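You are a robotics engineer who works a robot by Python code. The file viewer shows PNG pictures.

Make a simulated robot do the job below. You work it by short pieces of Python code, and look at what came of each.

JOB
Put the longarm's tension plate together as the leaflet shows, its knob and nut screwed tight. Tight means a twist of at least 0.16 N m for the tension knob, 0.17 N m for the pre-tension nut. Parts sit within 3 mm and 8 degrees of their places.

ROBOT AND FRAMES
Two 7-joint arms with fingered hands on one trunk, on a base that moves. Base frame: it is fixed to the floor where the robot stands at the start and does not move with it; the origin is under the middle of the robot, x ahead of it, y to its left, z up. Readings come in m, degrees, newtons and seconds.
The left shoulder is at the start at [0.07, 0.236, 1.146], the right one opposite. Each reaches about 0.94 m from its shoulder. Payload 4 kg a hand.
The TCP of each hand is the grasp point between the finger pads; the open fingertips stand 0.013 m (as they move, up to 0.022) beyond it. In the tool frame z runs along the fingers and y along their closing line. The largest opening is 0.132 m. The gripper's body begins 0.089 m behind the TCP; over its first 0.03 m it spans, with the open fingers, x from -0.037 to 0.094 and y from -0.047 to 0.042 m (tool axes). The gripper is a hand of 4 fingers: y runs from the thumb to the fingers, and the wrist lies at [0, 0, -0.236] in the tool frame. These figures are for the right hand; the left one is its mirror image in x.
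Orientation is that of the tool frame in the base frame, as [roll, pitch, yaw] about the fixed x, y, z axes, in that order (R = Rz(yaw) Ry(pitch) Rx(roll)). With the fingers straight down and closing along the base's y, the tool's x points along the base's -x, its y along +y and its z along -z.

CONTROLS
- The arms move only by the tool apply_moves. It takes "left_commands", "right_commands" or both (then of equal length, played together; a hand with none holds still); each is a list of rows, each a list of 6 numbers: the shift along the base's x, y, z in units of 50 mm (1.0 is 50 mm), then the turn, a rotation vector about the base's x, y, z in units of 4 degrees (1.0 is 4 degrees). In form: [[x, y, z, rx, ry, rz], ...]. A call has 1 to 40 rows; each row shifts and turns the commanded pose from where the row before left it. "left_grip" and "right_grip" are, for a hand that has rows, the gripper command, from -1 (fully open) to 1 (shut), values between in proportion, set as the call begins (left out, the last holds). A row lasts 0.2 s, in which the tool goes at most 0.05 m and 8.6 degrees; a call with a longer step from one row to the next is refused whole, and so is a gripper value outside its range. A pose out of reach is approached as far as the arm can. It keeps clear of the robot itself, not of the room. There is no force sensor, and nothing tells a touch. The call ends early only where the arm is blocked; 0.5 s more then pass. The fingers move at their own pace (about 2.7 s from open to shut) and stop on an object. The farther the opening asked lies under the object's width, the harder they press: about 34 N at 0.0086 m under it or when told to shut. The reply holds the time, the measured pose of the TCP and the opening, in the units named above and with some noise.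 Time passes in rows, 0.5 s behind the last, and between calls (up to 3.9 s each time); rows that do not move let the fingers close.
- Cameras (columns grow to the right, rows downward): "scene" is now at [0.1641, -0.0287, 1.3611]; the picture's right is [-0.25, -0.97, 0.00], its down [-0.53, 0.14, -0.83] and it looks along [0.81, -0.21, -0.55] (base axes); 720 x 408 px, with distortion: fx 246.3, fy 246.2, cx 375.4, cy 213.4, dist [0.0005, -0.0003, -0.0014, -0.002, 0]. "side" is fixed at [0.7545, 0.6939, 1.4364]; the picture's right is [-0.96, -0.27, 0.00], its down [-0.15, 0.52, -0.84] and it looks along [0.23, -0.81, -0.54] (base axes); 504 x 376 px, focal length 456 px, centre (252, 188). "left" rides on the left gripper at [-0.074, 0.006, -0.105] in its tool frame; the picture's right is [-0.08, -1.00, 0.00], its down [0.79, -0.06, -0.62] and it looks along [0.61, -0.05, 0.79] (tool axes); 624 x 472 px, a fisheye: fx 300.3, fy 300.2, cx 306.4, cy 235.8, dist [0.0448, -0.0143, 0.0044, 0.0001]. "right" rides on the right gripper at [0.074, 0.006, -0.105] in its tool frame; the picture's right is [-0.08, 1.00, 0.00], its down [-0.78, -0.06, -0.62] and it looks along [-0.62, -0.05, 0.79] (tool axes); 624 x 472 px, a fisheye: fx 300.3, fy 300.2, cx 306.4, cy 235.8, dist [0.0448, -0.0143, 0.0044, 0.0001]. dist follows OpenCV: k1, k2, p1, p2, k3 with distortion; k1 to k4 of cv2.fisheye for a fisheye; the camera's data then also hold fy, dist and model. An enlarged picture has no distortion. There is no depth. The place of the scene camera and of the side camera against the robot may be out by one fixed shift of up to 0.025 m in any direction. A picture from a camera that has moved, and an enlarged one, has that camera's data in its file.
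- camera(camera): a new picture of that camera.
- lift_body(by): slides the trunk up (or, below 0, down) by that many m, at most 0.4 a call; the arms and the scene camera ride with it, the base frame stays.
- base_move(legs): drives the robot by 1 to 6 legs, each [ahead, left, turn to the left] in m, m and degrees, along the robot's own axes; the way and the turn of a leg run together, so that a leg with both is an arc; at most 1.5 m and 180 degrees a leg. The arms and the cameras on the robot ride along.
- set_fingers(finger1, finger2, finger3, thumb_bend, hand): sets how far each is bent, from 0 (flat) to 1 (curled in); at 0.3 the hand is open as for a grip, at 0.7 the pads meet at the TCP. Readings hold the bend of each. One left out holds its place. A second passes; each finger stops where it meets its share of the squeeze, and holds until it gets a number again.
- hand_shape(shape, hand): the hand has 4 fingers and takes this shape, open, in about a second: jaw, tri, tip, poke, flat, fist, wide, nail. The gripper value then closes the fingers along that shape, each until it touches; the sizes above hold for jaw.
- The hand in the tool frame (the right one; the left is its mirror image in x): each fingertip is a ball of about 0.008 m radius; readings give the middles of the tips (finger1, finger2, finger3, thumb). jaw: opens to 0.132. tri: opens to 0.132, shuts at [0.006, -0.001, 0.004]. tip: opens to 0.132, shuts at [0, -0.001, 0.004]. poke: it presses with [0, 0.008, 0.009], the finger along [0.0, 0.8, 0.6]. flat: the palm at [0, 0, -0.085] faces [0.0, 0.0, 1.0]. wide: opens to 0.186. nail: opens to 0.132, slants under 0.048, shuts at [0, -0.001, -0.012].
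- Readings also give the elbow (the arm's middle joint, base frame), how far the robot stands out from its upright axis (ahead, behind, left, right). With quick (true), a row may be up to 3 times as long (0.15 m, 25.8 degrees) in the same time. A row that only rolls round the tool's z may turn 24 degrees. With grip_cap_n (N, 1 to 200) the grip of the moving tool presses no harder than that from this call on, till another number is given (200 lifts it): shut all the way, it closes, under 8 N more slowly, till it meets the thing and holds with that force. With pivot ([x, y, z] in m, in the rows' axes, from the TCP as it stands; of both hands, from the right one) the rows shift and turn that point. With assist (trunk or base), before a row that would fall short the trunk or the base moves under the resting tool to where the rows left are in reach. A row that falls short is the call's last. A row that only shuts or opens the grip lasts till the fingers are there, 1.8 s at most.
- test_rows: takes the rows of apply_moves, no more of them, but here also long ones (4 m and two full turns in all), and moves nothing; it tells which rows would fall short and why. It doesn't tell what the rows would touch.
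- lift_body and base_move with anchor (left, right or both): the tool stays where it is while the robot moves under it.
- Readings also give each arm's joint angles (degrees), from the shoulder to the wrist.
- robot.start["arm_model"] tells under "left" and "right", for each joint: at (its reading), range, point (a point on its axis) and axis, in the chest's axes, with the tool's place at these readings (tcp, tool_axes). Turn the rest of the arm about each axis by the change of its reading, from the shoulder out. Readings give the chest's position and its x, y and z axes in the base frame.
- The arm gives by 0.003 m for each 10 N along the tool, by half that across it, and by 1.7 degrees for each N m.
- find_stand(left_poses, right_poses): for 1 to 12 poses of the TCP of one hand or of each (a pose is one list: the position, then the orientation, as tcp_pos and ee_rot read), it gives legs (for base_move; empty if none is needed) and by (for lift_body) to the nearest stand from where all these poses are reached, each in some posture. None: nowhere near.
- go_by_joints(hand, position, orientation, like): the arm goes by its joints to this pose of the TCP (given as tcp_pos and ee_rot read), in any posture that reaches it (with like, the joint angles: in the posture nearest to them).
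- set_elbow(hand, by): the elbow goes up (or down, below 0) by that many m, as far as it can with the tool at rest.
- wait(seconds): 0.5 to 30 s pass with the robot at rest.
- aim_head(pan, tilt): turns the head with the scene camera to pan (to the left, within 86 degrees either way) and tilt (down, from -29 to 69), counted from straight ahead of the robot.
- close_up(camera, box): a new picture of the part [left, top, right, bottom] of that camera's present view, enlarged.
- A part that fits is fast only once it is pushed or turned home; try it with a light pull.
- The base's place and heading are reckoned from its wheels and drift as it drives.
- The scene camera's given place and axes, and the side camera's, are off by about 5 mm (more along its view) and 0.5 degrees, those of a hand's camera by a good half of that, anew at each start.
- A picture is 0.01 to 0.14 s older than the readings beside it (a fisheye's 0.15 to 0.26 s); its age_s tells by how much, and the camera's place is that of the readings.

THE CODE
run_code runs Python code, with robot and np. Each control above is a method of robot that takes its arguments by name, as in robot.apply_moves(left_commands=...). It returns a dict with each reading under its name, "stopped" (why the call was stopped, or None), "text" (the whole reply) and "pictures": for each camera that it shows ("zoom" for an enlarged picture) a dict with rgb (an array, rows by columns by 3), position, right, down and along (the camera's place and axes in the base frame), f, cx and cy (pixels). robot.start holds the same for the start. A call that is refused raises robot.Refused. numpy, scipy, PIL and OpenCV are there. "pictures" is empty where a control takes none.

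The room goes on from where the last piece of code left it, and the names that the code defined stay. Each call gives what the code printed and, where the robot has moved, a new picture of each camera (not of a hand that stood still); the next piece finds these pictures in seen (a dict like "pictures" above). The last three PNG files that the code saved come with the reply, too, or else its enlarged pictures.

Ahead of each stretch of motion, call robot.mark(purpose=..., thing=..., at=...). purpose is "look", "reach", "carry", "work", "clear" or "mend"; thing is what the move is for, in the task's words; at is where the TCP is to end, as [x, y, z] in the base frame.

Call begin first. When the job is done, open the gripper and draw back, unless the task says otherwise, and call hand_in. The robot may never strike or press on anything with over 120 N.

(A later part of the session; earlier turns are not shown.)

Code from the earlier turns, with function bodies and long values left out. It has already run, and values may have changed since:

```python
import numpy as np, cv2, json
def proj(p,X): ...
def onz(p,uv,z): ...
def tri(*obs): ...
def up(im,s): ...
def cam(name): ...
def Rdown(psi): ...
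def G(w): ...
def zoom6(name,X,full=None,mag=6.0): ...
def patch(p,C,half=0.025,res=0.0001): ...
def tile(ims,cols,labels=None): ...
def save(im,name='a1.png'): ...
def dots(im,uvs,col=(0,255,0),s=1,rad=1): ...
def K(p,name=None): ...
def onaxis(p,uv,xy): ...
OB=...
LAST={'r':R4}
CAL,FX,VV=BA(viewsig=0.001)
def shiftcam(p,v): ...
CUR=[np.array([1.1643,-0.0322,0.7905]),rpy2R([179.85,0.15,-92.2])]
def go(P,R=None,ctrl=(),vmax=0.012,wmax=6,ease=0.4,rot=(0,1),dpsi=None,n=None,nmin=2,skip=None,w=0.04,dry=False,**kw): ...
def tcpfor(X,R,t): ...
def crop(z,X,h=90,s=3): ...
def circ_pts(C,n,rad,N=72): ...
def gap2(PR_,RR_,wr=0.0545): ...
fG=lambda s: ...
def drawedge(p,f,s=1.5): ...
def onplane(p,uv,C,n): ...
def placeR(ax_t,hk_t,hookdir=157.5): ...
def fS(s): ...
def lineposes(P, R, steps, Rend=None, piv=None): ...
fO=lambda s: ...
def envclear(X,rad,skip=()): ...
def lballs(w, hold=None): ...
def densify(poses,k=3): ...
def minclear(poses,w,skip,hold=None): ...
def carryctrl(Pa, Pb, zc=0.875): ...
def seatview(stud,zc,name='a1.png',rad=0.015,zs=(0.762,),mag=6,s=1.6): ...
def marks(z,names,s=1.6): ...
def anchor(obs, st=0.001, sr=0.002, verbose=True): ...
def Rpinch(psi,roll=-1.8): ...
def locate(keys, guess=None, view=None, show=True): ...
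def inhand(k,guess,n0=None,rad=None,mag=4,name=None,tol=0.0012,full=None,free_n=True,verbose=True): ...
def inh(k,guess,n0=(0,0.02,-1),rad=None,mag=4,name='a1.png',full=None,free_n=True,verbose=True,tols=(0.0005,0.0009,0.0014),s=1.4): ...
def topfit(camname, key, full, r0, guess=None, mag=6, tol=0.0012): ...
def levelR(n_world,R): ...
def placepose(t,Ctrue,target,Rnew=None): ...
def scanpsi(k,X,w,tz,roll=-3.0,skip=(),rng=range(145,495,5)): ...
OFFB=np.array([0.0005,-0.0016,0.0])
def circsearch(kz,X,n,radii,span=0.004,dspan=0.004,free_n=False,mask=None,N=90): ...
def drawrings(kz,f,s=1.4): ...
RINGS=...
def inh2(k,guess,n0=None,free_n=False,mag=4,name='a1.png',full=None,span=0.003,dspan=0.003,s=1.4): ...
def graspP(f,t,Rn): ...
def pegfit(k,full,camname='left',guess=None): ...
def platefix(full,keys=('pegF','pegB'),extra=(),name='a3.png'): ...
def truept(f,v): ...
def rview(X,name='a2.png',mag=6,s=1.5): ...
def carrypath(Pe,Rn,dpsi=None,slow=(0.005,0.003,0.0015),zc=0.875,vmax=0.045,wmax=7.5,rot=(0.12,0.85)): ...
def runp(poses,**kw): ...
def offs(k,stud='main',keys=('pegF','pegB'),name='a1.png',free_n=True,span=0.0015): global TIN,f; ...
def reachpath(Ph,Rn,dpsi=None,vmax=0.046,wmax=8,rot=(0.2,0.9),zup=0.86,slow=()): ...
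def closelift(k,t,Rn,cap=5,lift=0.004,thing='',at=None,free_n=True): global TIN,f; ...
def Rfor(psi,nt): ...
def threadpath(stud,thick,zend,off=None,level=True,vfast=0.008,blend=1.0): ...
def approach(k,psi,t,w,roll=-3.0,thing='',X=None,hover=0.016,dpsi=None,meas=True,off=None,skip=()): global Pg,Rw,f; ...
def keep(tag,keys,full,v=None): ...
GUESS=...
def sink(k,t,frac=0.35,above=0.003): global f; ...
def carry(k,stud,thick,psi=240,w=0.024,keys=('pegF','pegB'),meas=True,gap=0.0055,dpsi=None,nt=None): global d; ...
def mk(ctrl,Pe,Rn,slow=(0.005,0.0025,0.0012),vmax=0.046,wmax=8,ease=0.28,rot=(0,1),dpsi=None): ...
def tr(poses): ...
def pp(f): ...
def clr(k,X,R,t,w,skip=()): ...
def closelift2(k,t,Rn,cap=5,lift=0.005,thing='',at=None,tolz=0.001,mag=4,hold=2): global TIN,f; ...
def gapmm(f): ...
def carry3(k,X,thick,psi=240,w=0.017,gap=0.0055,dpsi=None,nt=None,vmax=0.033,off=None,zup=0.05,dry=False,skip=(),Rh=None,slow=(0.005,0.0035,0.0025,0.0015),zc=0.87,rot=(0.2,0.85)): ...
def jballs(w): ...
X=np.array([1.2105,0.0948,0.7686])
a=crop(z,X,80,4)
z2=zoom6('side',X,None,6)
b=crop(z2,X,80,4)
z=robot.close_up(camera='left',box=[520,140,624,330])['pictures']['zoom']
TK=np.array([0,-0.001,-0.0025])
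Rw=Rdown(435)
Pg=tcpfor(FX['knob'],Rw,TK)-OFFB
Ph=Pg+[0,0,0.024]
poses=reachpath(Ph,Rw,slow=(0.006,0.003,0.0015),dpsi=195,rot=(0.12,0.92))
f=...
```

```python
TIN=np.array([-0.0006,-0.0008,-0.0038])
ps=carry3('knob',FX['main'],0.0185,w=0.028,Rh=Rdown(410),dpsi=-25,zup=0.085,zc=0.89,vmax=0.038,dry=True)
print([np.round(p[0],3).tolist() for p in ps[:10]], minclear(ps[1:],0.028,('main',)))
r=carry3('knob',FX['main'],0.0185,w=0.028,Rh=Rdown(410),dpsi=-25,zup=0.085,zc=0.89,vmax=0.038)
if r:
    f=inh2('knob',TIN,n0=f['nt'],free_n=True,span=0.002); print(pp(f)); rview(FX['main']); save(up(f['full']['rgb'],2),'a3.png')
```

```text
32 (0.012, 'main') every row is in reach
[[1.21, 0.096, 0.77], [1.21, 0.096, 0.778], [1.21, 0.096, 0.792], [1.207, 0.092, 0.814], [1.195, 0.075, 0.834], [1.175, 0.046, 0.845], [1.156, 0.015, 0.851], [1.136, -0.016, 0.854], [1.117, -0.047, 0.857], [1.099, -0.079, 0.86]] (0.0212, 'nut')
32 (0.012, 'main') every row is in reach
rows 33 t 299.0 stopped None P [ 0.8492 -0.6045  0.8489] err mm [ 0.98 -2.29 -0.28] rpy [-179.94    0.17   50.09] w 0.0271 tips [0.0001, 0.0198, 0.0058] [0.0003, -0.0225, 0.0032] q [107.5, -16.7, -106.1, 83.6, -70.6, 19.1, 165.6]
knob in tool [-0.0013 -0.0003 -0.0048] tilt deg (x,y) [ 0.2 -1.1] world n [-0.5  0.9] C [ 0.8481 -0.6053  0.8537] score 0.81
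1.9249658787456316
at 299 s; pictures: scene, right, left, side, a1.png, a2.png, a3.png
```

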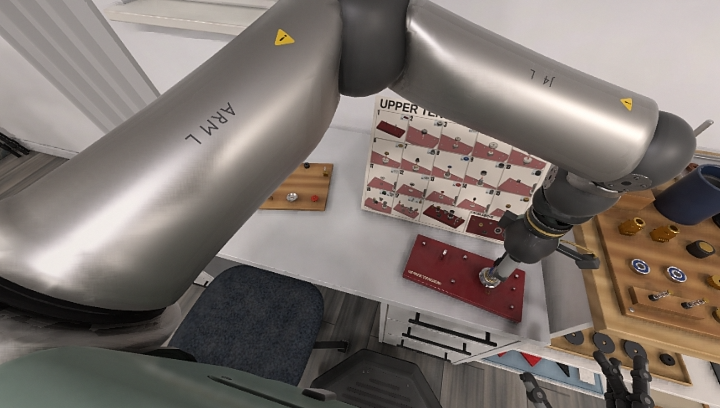

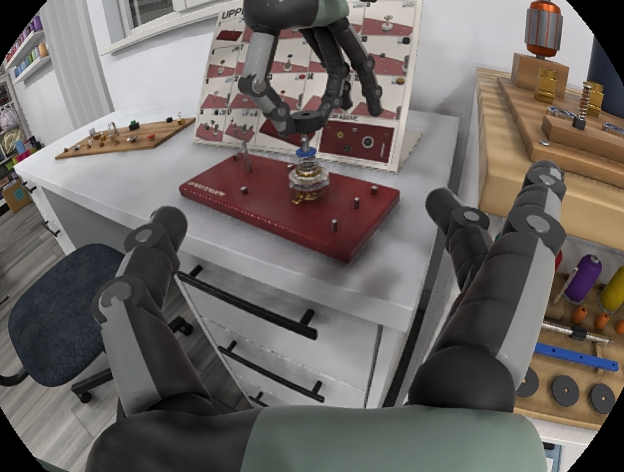

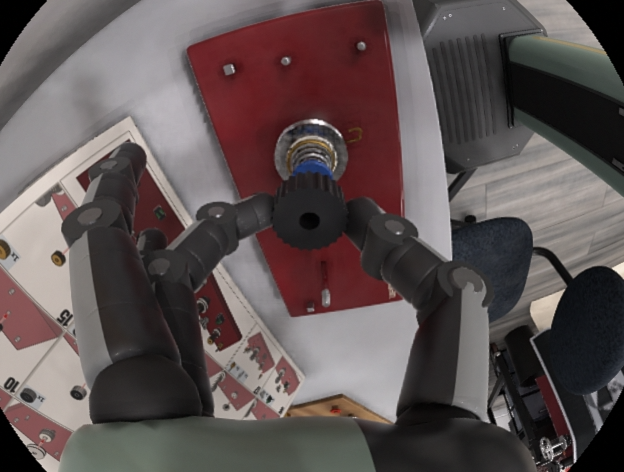

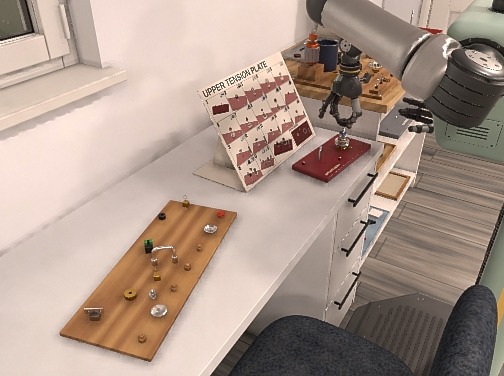

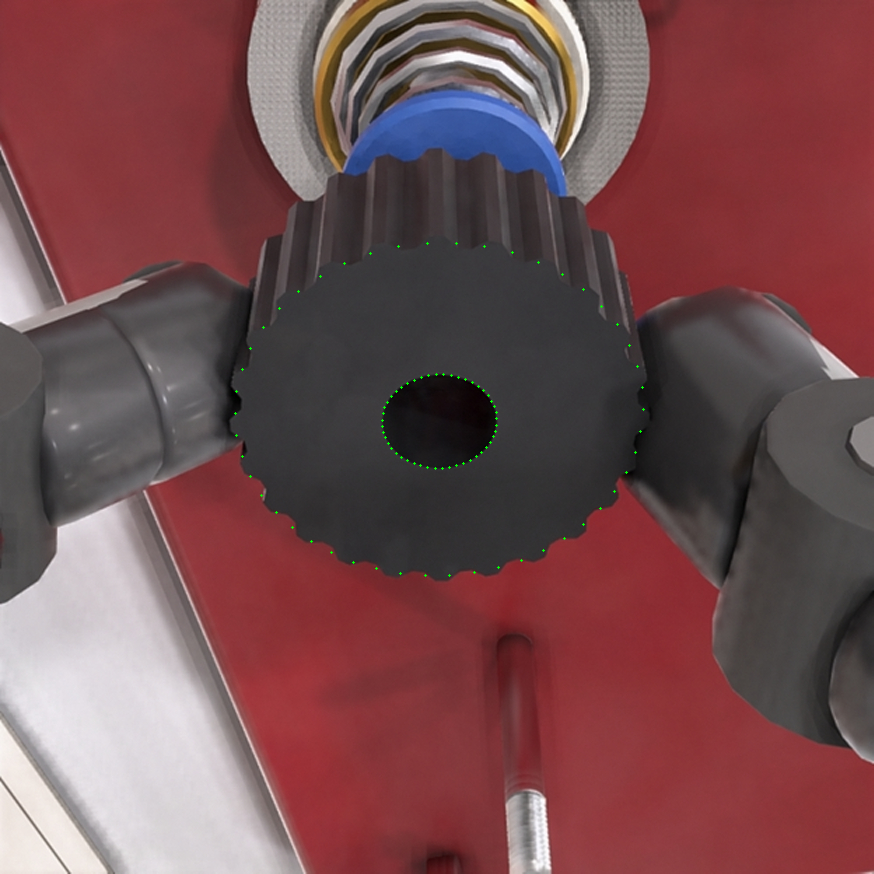

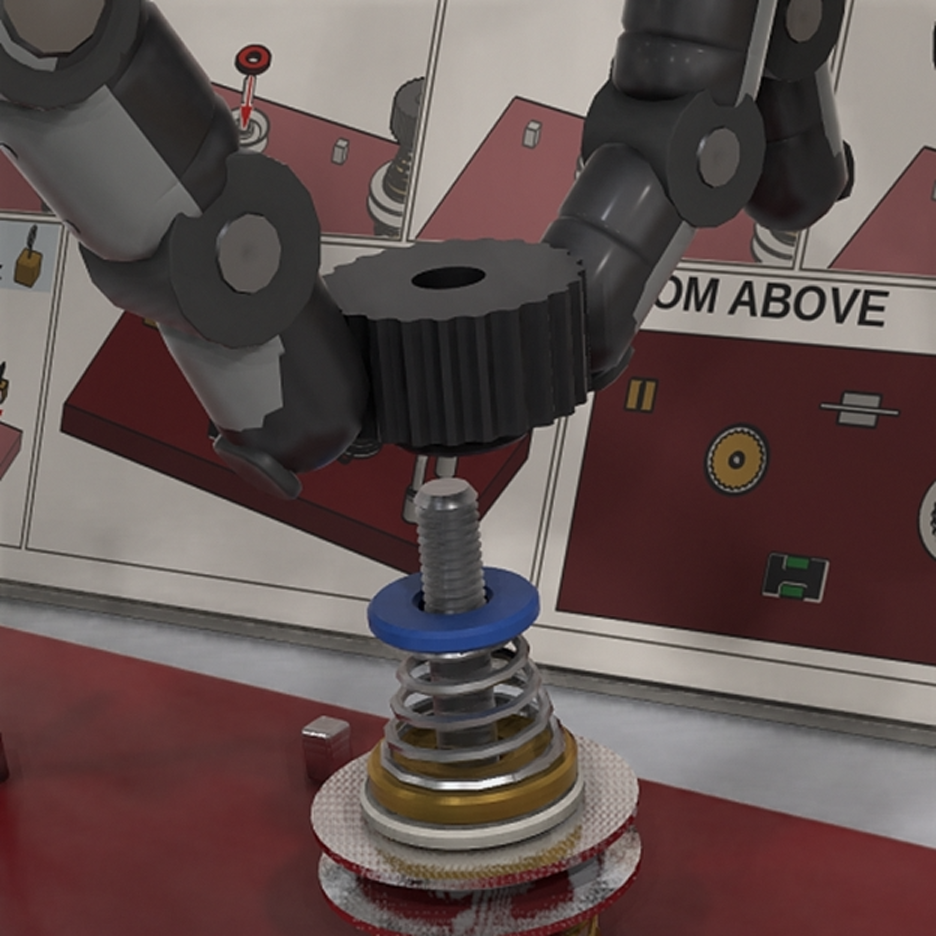

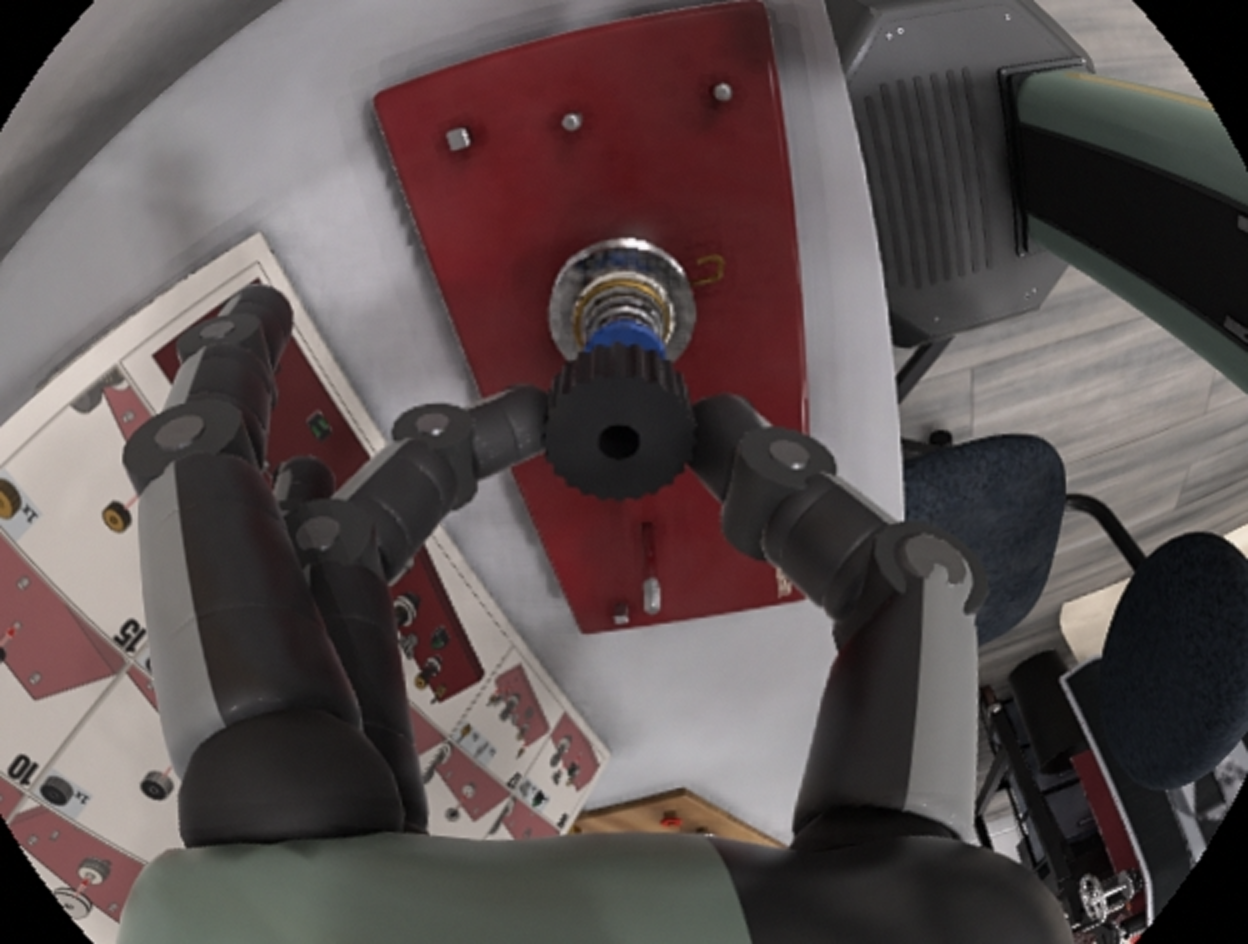

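```python
RT={'h1':0.0017,'h2':0.0017,'pre':0.0021,'main':0.003}
def anch(full,keys,name='a3.png',camname='left'):
    ob=[];ims=[]
    for k in keys:
        if k.startswith('peg'):
            p=pegfit(k,full,camname)
            if p['s']<0.3: print('poor',k,p['s']); ims.append(p['vis']); continue
        else: p=topfit(camname,k,full,RT[k])
        ims.append(p['vis']); ob.append((p['kz'],p['uv'],FX[k],0.00015)); print(k,((p['C']-FX[k])*1e3).round(1),round(p.get('r',0),5),end='; ')
    v=anchor(ob,st=0.002,sr=0.0015)
    if name: save(tile(ims,len(ims)),name)
    return v
v=anch(f['full'],('pegR','h1','h2','pre'))
print('left',((truept(f,v)-FX['main'])*1e3).round(2))
zr=zoom6('right',FX['main']+[0,0,0.008],None,6); kr=K(zr); save(up(zr['rgb'],2),'a1.png')
```

```text
pegR [-1.7  1.   0. ] 0; h1 [-0.8  1.   0. ] 0.00175; h2 [-0.9  1.   0. ] 0.0021; pre [-4.3 -1.9  0. ] 0.0017; anchor [ 1.03 -1.44  2.9 ] [ 0.11 -0.   -0.29] res [3.2 3.7 3.  2.8]
left [ 0.94 -2.39 27.23]
at 299 s; pictures: a3.png, a1.png
```

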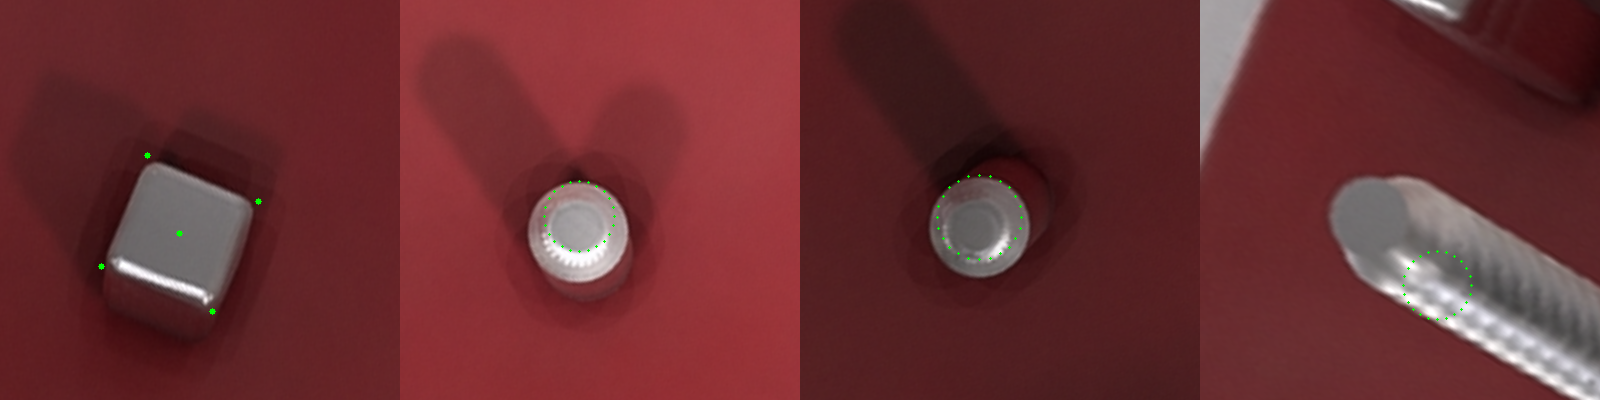

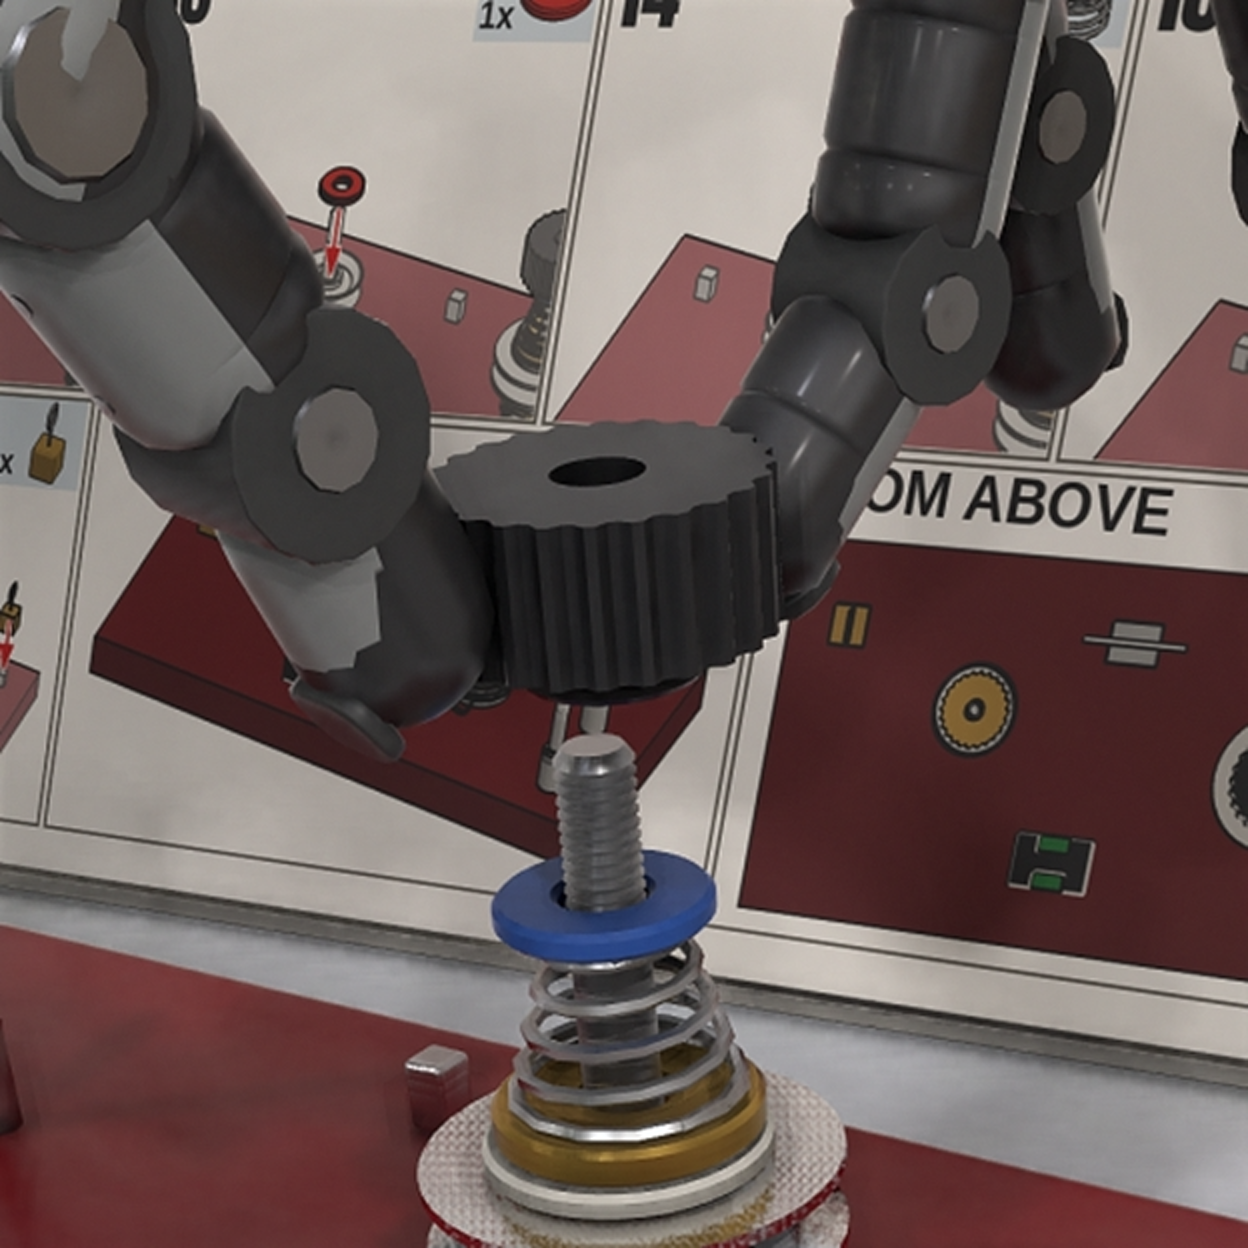

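```python
def roundfit(k,full,camname='left',r0=0.0025,guess=None):
    # round peg: bright grey disc against red plate, top rim
    X=FX[k] if guess is None else guess
    z=zoom6(camname,X,full,6); kz=K(z)
    ff=circsearch(kz,X,[0,0,1],[(0.00245,-0.0007,1),(0.0015,0,0.5)],span=0.003,dspan=0.0002)
    uv=proj(kz,ff['C']); C=onz(kz,uv,X[2]); vis=patch(kz,X,0.010,0.00005).copy()
    for Y in circ_pts(C,np.array([0,0,1.]),0.0015,24): cv2.circle(vis,(int(round(199.5-(Y[1]-X[1])/0.00005)),int(round(199.5-(Y[0]-X[0])/0.00005))),1,(0,255,0),-1)
    return dict(C=C,uv=uv,kz=kz,vis=vis)
def studfit(k,full,camname='left',guess=None):
    X=FX[k] if guess is None else guess; r0=RT[k]
    z=zoom6(camname,X,full,6); kz=K(z); res=0.00005; im=patch(kz,X,0.010,res).astype(np.float32)
    g=cv2.GaussianBlur(im,(0,0),1.5); gx=cv2.Sobel(g,cv2.CV_32F,1,0); gy=cv2.Sobel(g,cv2.CV_32F,0,1); mg=np.sqrt((gx**2+gy**2).sum(2)); mg=mg/(mg+25)
    R_=r0/res; kk=int(R_)+8; yy,xx=np.mgrid[-kk:kk+1,-kk:kk+1]; rr=np.hypot(xx,yy)
    k1=np.exp(-(rr-R_)**2/8).astype(np.float32); k1/=k1.sum(); k2=(rr<R_*0.75).astype(np.float32); k2/=k2.sum()
    sat=(g.max(2)-g.min(2))/(g.max(2)+10)
    s=cv2.filter2D(mg,-1,k1-1.5*k2)-1.5*cv2.filter2D(sat,-1,k2); sub=s[100:300,100:300]; i,j=np.unravel_index(sub.argmax(),sub.shape); i+=100; j+=100
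    C=np.array([X[0]-(i-199.5)*res,X[1]-(j-199.5)*res,X[2]]); vis=im.astype(np.uint8).copy()
    for a in np.radians(np.arange(0,360,15)): cv2.circle(vis,(int(round(j+R_*np.cos(a))),int(round(i+R_*np.sin(a)))),1,(0,255,0),-1)
    return dict(C=C,uv=proj(kz,C),kz=kz,vis=vis)
RT.update(pre=0.002,main=0.003)
def anch(full,keys,name='a3.png',camname='left',verbose=True):
    ob=[];ims=[]
    for k in keys:
        if k.startswith('peg'):
            p=pegfit(k,full,camname)
            if p['s']<0.3: print('poor',k,p['s']); ims.append(p['vis']); continue
        elif k in('h1','h2'): p=roundfit(k,full,camname)
        else: p=studfit(k,full,camname)
        ims.append(p['vis']); ob.append((p['kz'],p['uv'],FX[k],0.00015))
        if verbose: print(k,((p['C']-FX[k])*1e3).round(1)[:2],end='; ')
    v=anchor(ob,st=0.002,sr=0.0015,verbose=verbose)
    if name: save(tile(ims,len(ims)),name)
    return v
v=anch(f['full'],('pegR','h1','h2','pre'))
print('left',((truept(f,v)-FX['main'])*1e3).round(2))
vr=anchor([(kr,np.array([597,746])/2,FX['main'],0.0001)],st=0.002,sr=0.0015)
Xk,e=tri((shiftcam(f['kz'],v),proj(f['kz'],f['C'])),(shiftcam(kr,vr),np.array([597,470])/2)); print(((Xk-FX['main'])*1e3).round(2),e)
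print(CUR[0]-FX['main'],LAST['r']['left_tcp_pos'])
```

```text
pegR [-1.7  1. ]; h1 [-1.6  1.1]; h2 [-1.5  1.1]; pre [-0.9  1.5]; anchor [ 1.57 -0.86 -0.31] [-0.07 -0.    0.09] res [1.1 0.6 0.8 0.8]
left [ 1.08 -1.86 23.84]
anchor [ 0.27 -2.16 -0.66] [-0.01  0.01 -0.02] res [0.1]
[ 0.84 -2.09 24.49] [0.0001, 0.0001]
[-0.0003  0.0021  0.0197] [0.8507, -0.6041, 0.8498]
at 299 s; pictures: a3.png
```

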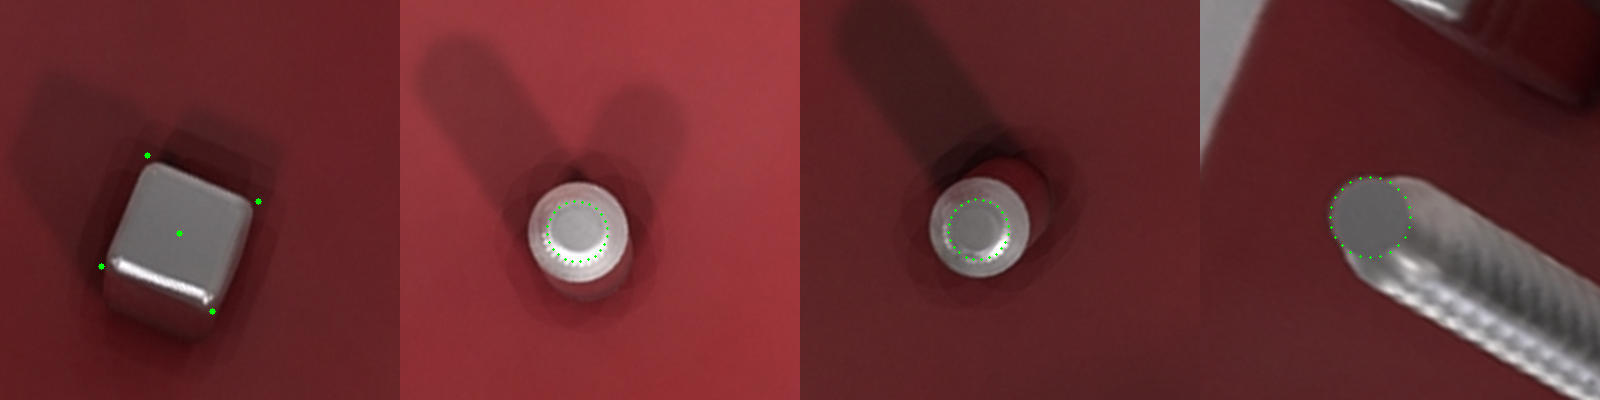

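```python
def holeR(X,r0,name='a2.png',s=1.5):
    z=zoom6('right',X,None,6); kz=K(z)
    ff=circsearch(kz,X,[0,0,1],[(r0,0,1)],span=0.004,dspan=0.0002)
    if name: save(drawrings(kz,ff,s),name)
    return kz,proj(kz,ff['C'])
def two(k,stud,keysL,r0,dz,keysR=None):
    global f
    f=inh2(k,TIN,n0=f['nt'],free_n=True,span=0.002); v=anch(f['full'],keysL,name=None)
    Xl=truept(f,v); kz,uv=holeR(FX[stud]+[0,0,dz],r0)
    # anchor the right view in the same zoom on the stud top
    ff=circsearch(kz,FX[stud],[0,0,1],[(RT[stud],0,1),(RT[stud]+0.001,-0.001,0.6)],span=0.004,dspan=0.0002)
    im=drawrings(kz,ff,1.5); dots(im,[uv],s=1.5,rad=2); save(im,'a2.png')
    vr=anchor([(kz,proj(kz,ff['C']),FX[stud],0.0001)],st=0.002,sr=0.0015)
    Xk,e=tri((shiftcam(f['kz'],v),proj(f['kz'],f['C'])),(shiftcam(kz,vr),uv))
    print('left',((Xl-FX[stud])*1e3).round(2),'both',((Xk-FX[stud])*1e3).round(2),e,'p',round(pp(f),2)); return Xk-FX[stud]
r=go(CUR[0]+[-0.0012,0.0011,-0.004],nmin=3,hold=1)
d=two('knob','main',('pegR','h1','h2','pre'),0.0044,0.0205)
```

```text
rows 4 t 299.9 stopped None P [ 0.8486 -0.6022  0.8455] err mm [ 1.54 -1.08  0.37] rpy [-179.89    0.06   50.08] w 0.0271 tips [0.0001, 0.0198, 0.0058] [0.0003, -0.0225, 0.0032] q [107.0, -16.5, -106.2, 84.2, -70.4, 18.4, 166.0]
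knob in tool [-0.0011 -0.0003 -0.0045] tilt deg (x,y) [-0.3  0.4] world n [ 0.3 -0.5] C [ 0.8476 -0.6028  0.85  ] score 0.84
pegR [-0.9  1.6]; h1 [-0.8  1.6]; h2 [-0.7  1.6]; pre [0.1 2.2]; anchor [ 0.8  -1.3  -0.44] [-0.09  0.    0.09] res [1.6 0.2 0.9 0.9]
anchor [ 0.31 -2.5  -0.74] [-0.01  0.01 -0.02] res [0.1]
left [-0.23  0.13 20.03] both [-0.65 -0.51 21.1 ] [0.0, 0.0] p 1.9
at 300 s; pictures: scene, left, side, a1.png, a2.png
```

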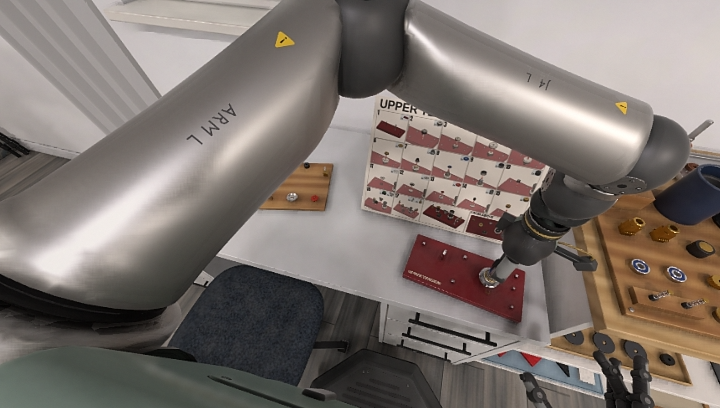

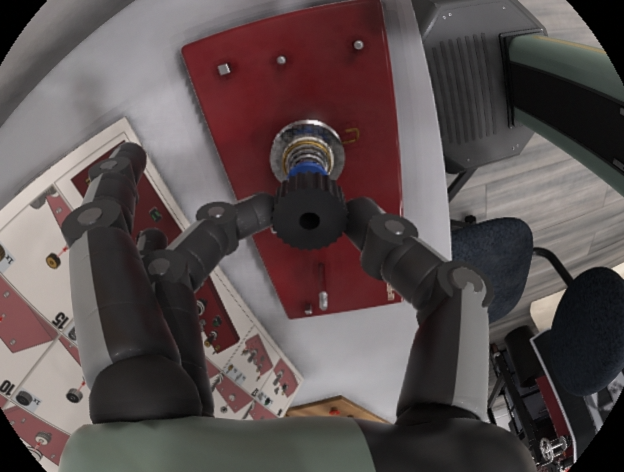

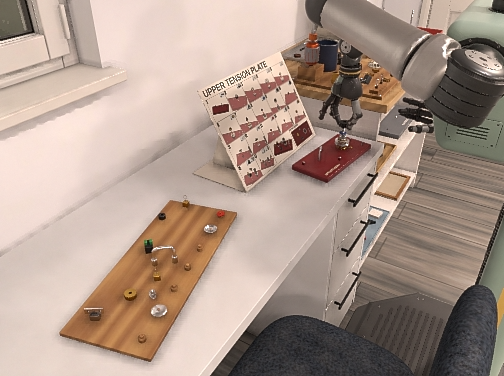

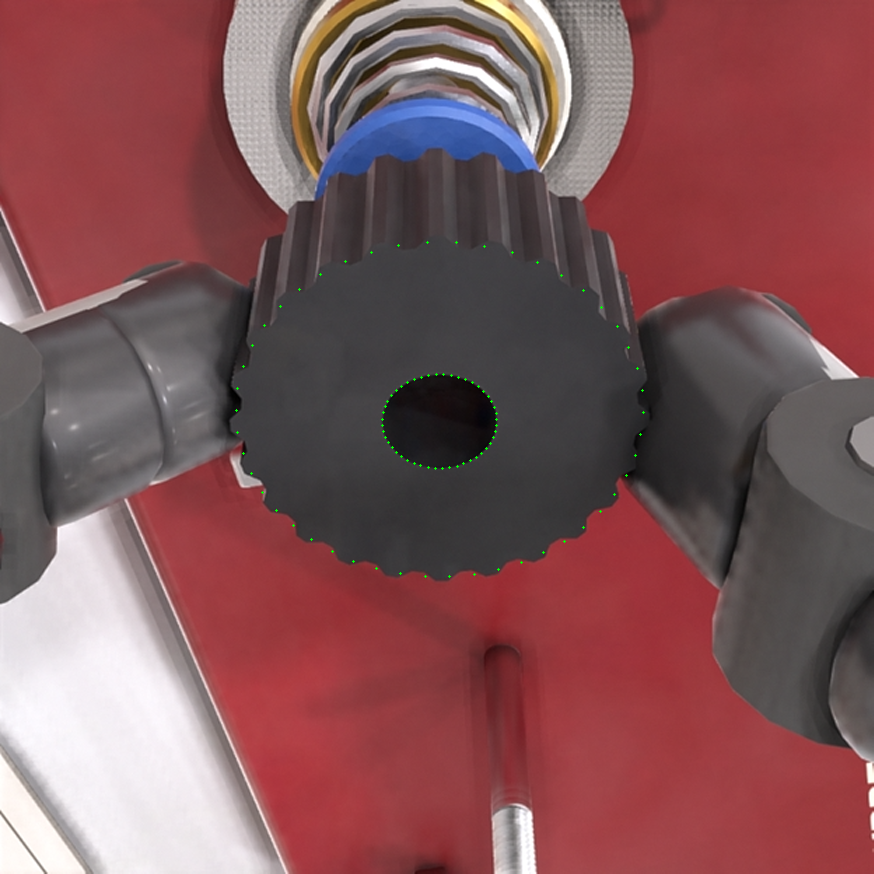

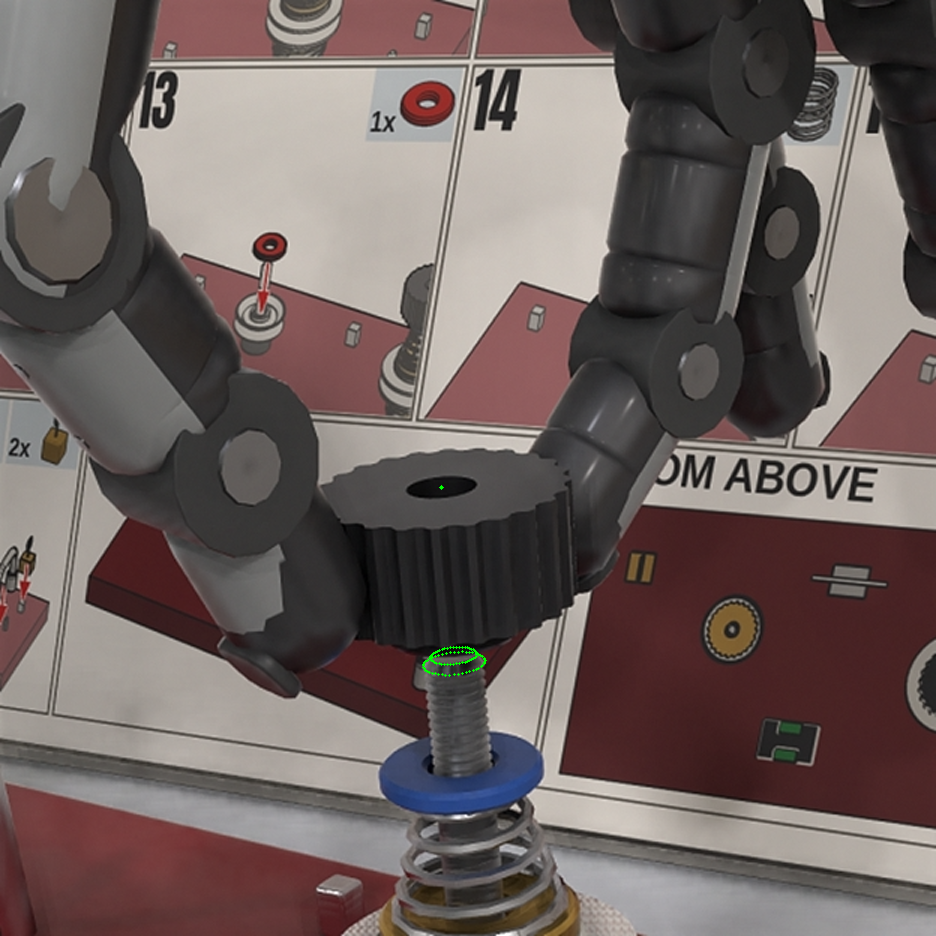

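```python
r=go(CUR[0]+[0.0002,0.0,-0.006],nmin=4,hold=1,ease=0.6)
def kmeas(k,stud,keysL,r0,zguess,name='a2.png',nameL='a1.png'):
    global f,TIN
    f=inh2(k,TIN,n0=f['nt'],free_n=True,span=0.003,name=nameL); v=anch(f['full'],keysL,name=None,verbose=False)
    Xl=truept(f,v); zl=onaxis(shiftcam(f['kz'],v),proj(f['kz'],f['C']),FX[stud])
    kz,uv=holeR(np.r_[FX[stud][:2],zguess],r0,name=name); zr_=onaxis(shiftcam(kz,VR),uv,FX[stud])
    print('left',((Xl-FX[stud])*1e3).round(2),'z on axis L',np.round(zl,4),'R',np.round(zr_,4),'p',round(pp(f),2),'cmd z',round(CUR[0][2],4)); return zl[0],zr_[0]
VR=np.array([0.0003,-0.0023,-0.0007,0,0,0])
kmeas('knob','main',('pegR','h1','h2','pre'),0.0044,0.845)
```

```text
rows 5 t 301.0 stopped None P [ 0.8483 -0.602   0.839 ] err mm [ 1.11 -0.91 -0.2 ] rpy [-179.84    0.12   50.08] w 0.0271 tips [0.0001, 0.0198, 0.0058] [0.0003, -0.0225, 0.0032] q [106.4, -16.6, -106.6, 84.0, -70.1, 18.0, 165.9]
knob in tool [-0.0006 -0.0004 -0.0036] tilt deg (x,y) [-1.8 -0.6] world n [-1.4 -1. ] C [ 0.8476 -0.6022  0.8426] score 0.84
left [ 0.34  0.69 13.49] z on axis L [0.844  0.0001] R [0.8446 0.    ] p 1.76 cmd z 0.8392
at 301 s; pictures: scene, left, side, a1.png, a2.png
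```

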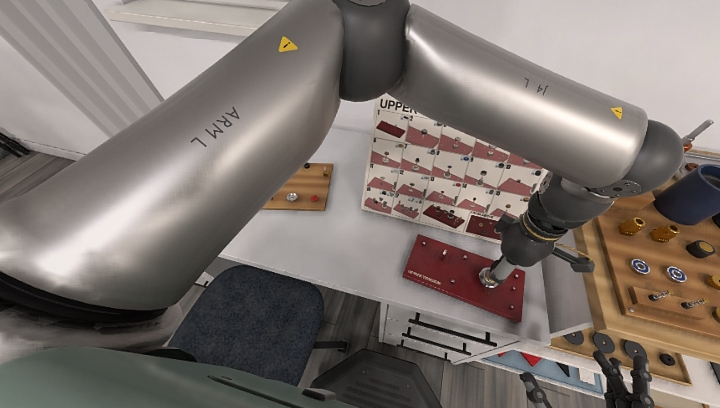

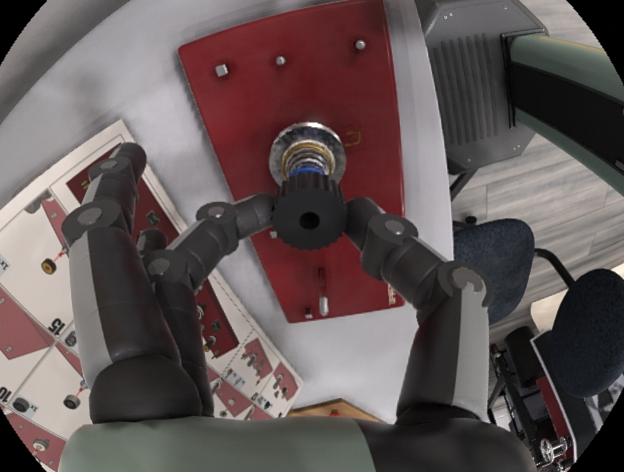

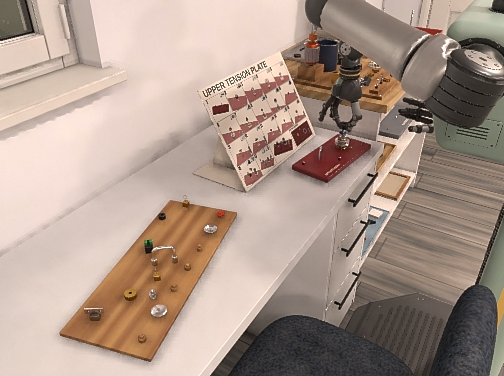

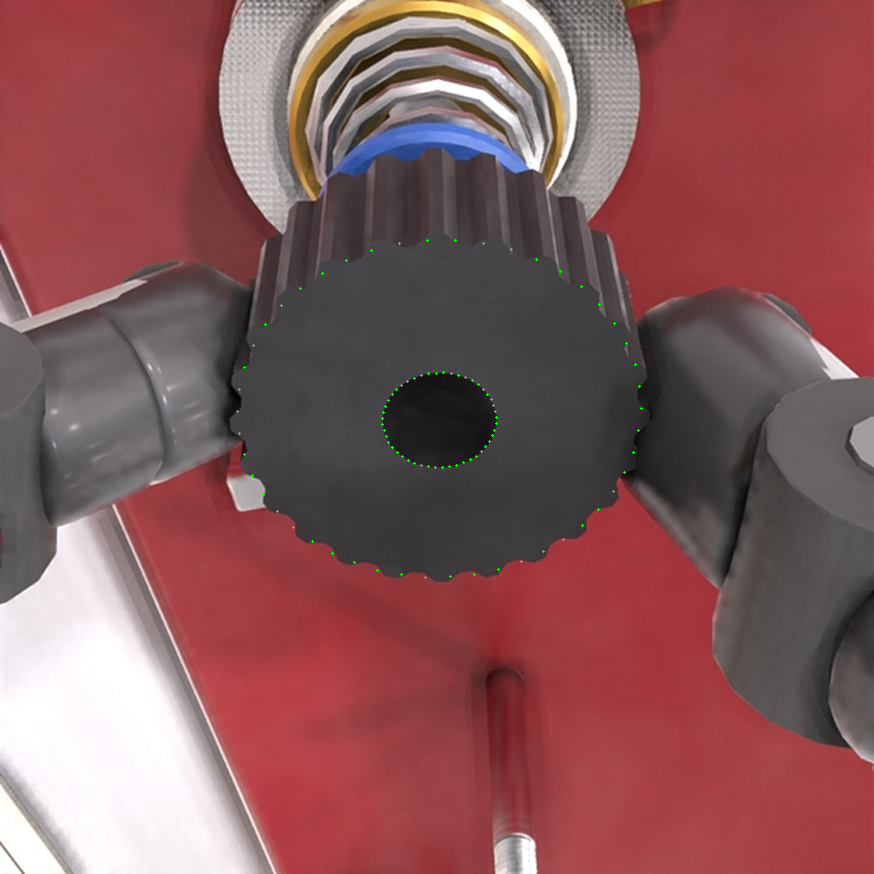

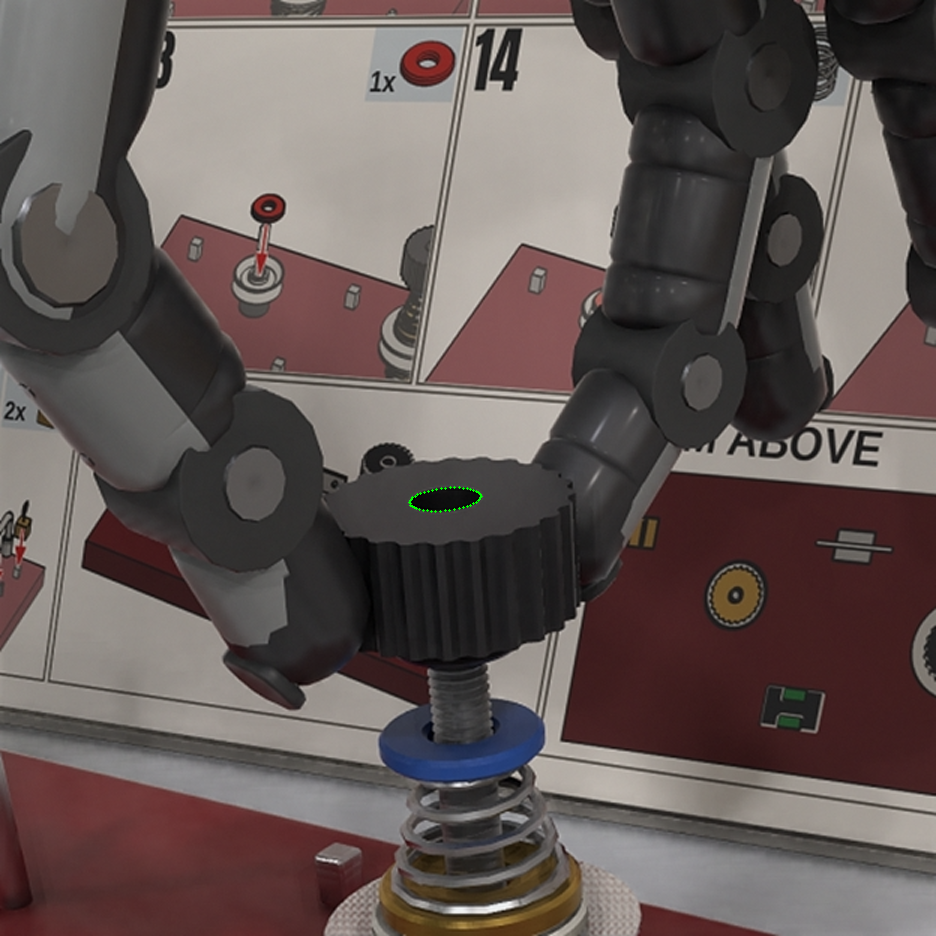

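```python
r=go(CUR[0]+[0.0,0.0,-0.004],nmin=3,hold=1,ease=0.6)
kmeas('knob','main',('pegR','h1','h2','pre'),0.0044,0.841)
```

```text
rows 4 t 301.9 stopped None P [ 0.8496 -0.6017  0.8345] err mm [ 2.35 -0.61 -0.63] rpy [-179.85    0.06   50.12] w 0.0267 tips [0.0003, 0.0211, 0.0049] [-0.0001, -0.022, 0.0024] q [105.9, -16.7, -107.0, 83.9, -69.9, 17.5, 166.0]
knob in tool [-0.0001 -0.0003 -0.0031] tilt deg (x,y) [-3.  0.] world n [-1.7 -2.3] C [ 0.8493 -0.6016  0.8377] score 0.8
left [0.65 1.15 8.56] z on axis L [0.8399 0.0001] R [0.8403 0.0002] p 1.82 cmd z 0.8352
at 302 s; pictures: scene, left, side, a1.png, a2.png
```

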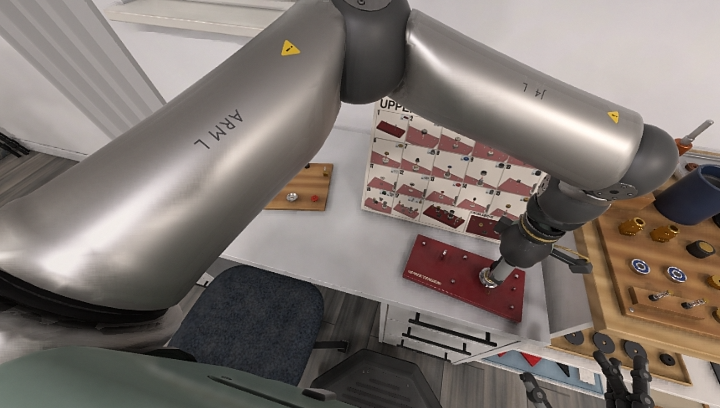

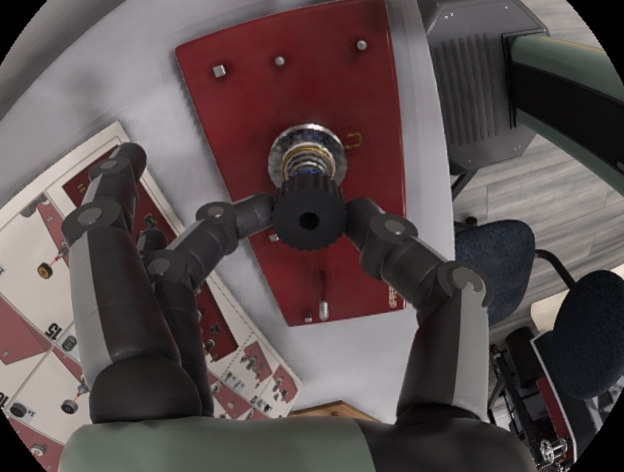

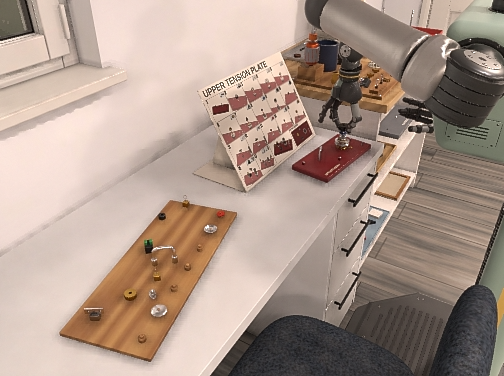

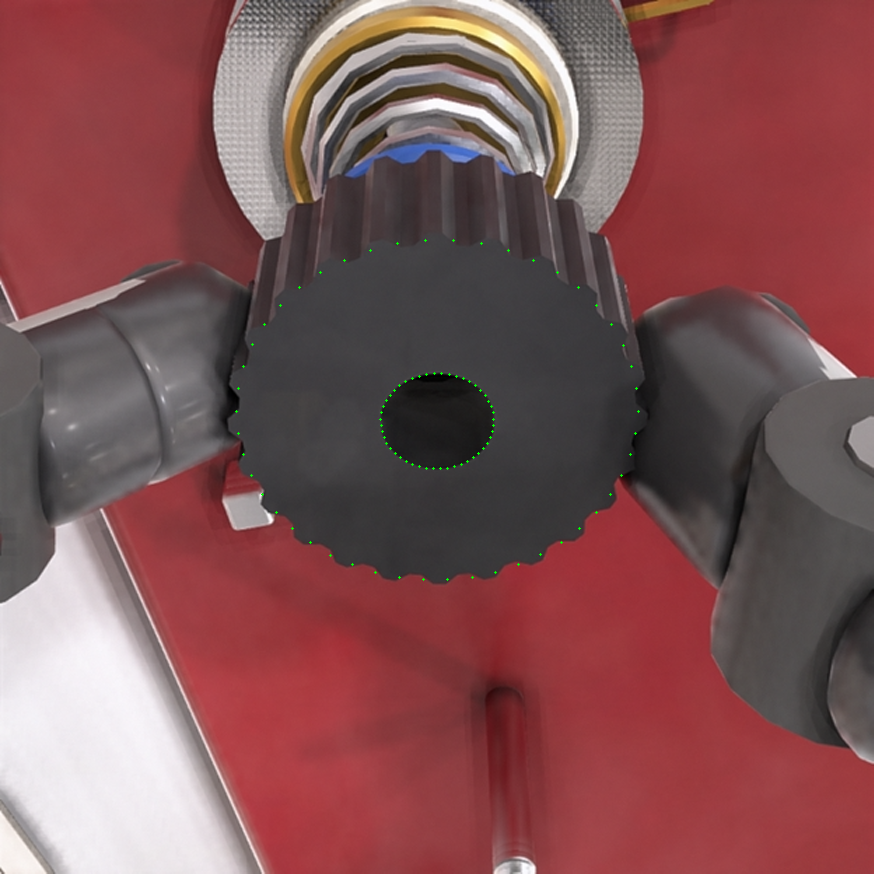

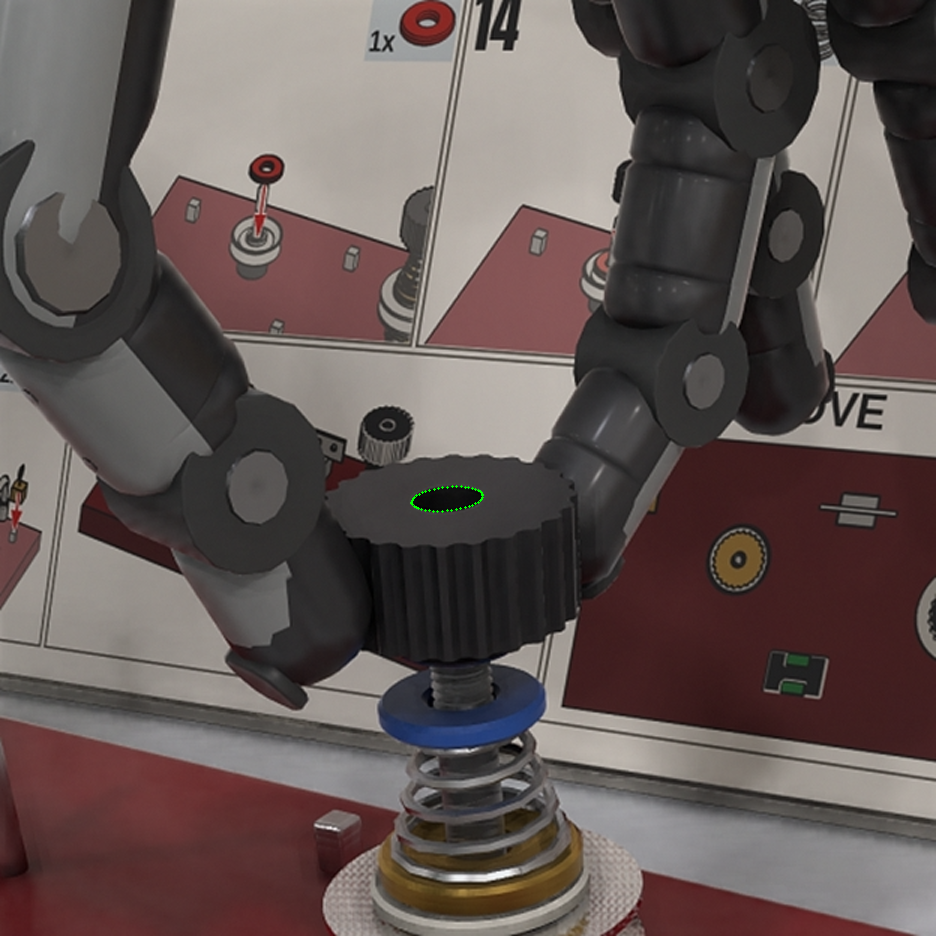

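```python
r=go(CUR[0]+[0.0,0.0,-0.004],nmin=3,hold=1,ease=0.6)
kmeas('knob','main',('pegR','h1','h2','pre'),0.0044,0.837)
```

```text
rows 4 t 302.8 stopped None P [ 0.849  -0.6023  0.8336] err mm [ 1.8  -1.21  2.43] rpy [-179.87    0.09   50.07] w 0.0271 tips [0.0008, 0.0196, 0.0048] [-0.0001, -0.022, 0.0024] q [105.7, -16.9, -107.1, 83.6, -69.9, 17.4, 165.8]
knob in tool [-0.0004 -0.0004 -0.0053] tilt deg (x,y) [-0.4 -0.8] world n [-0.7  0.2] C [ 0.8485 -0.6023  0.8389] score 0.8
left [0.78 0.91 8.59] z on axis L [0.8397 0.0001] R [0.8392 0.0004] p 3.0 cmd z 0.8312
at 303 s; pictures: scene, side, a1.png, a2.png
```

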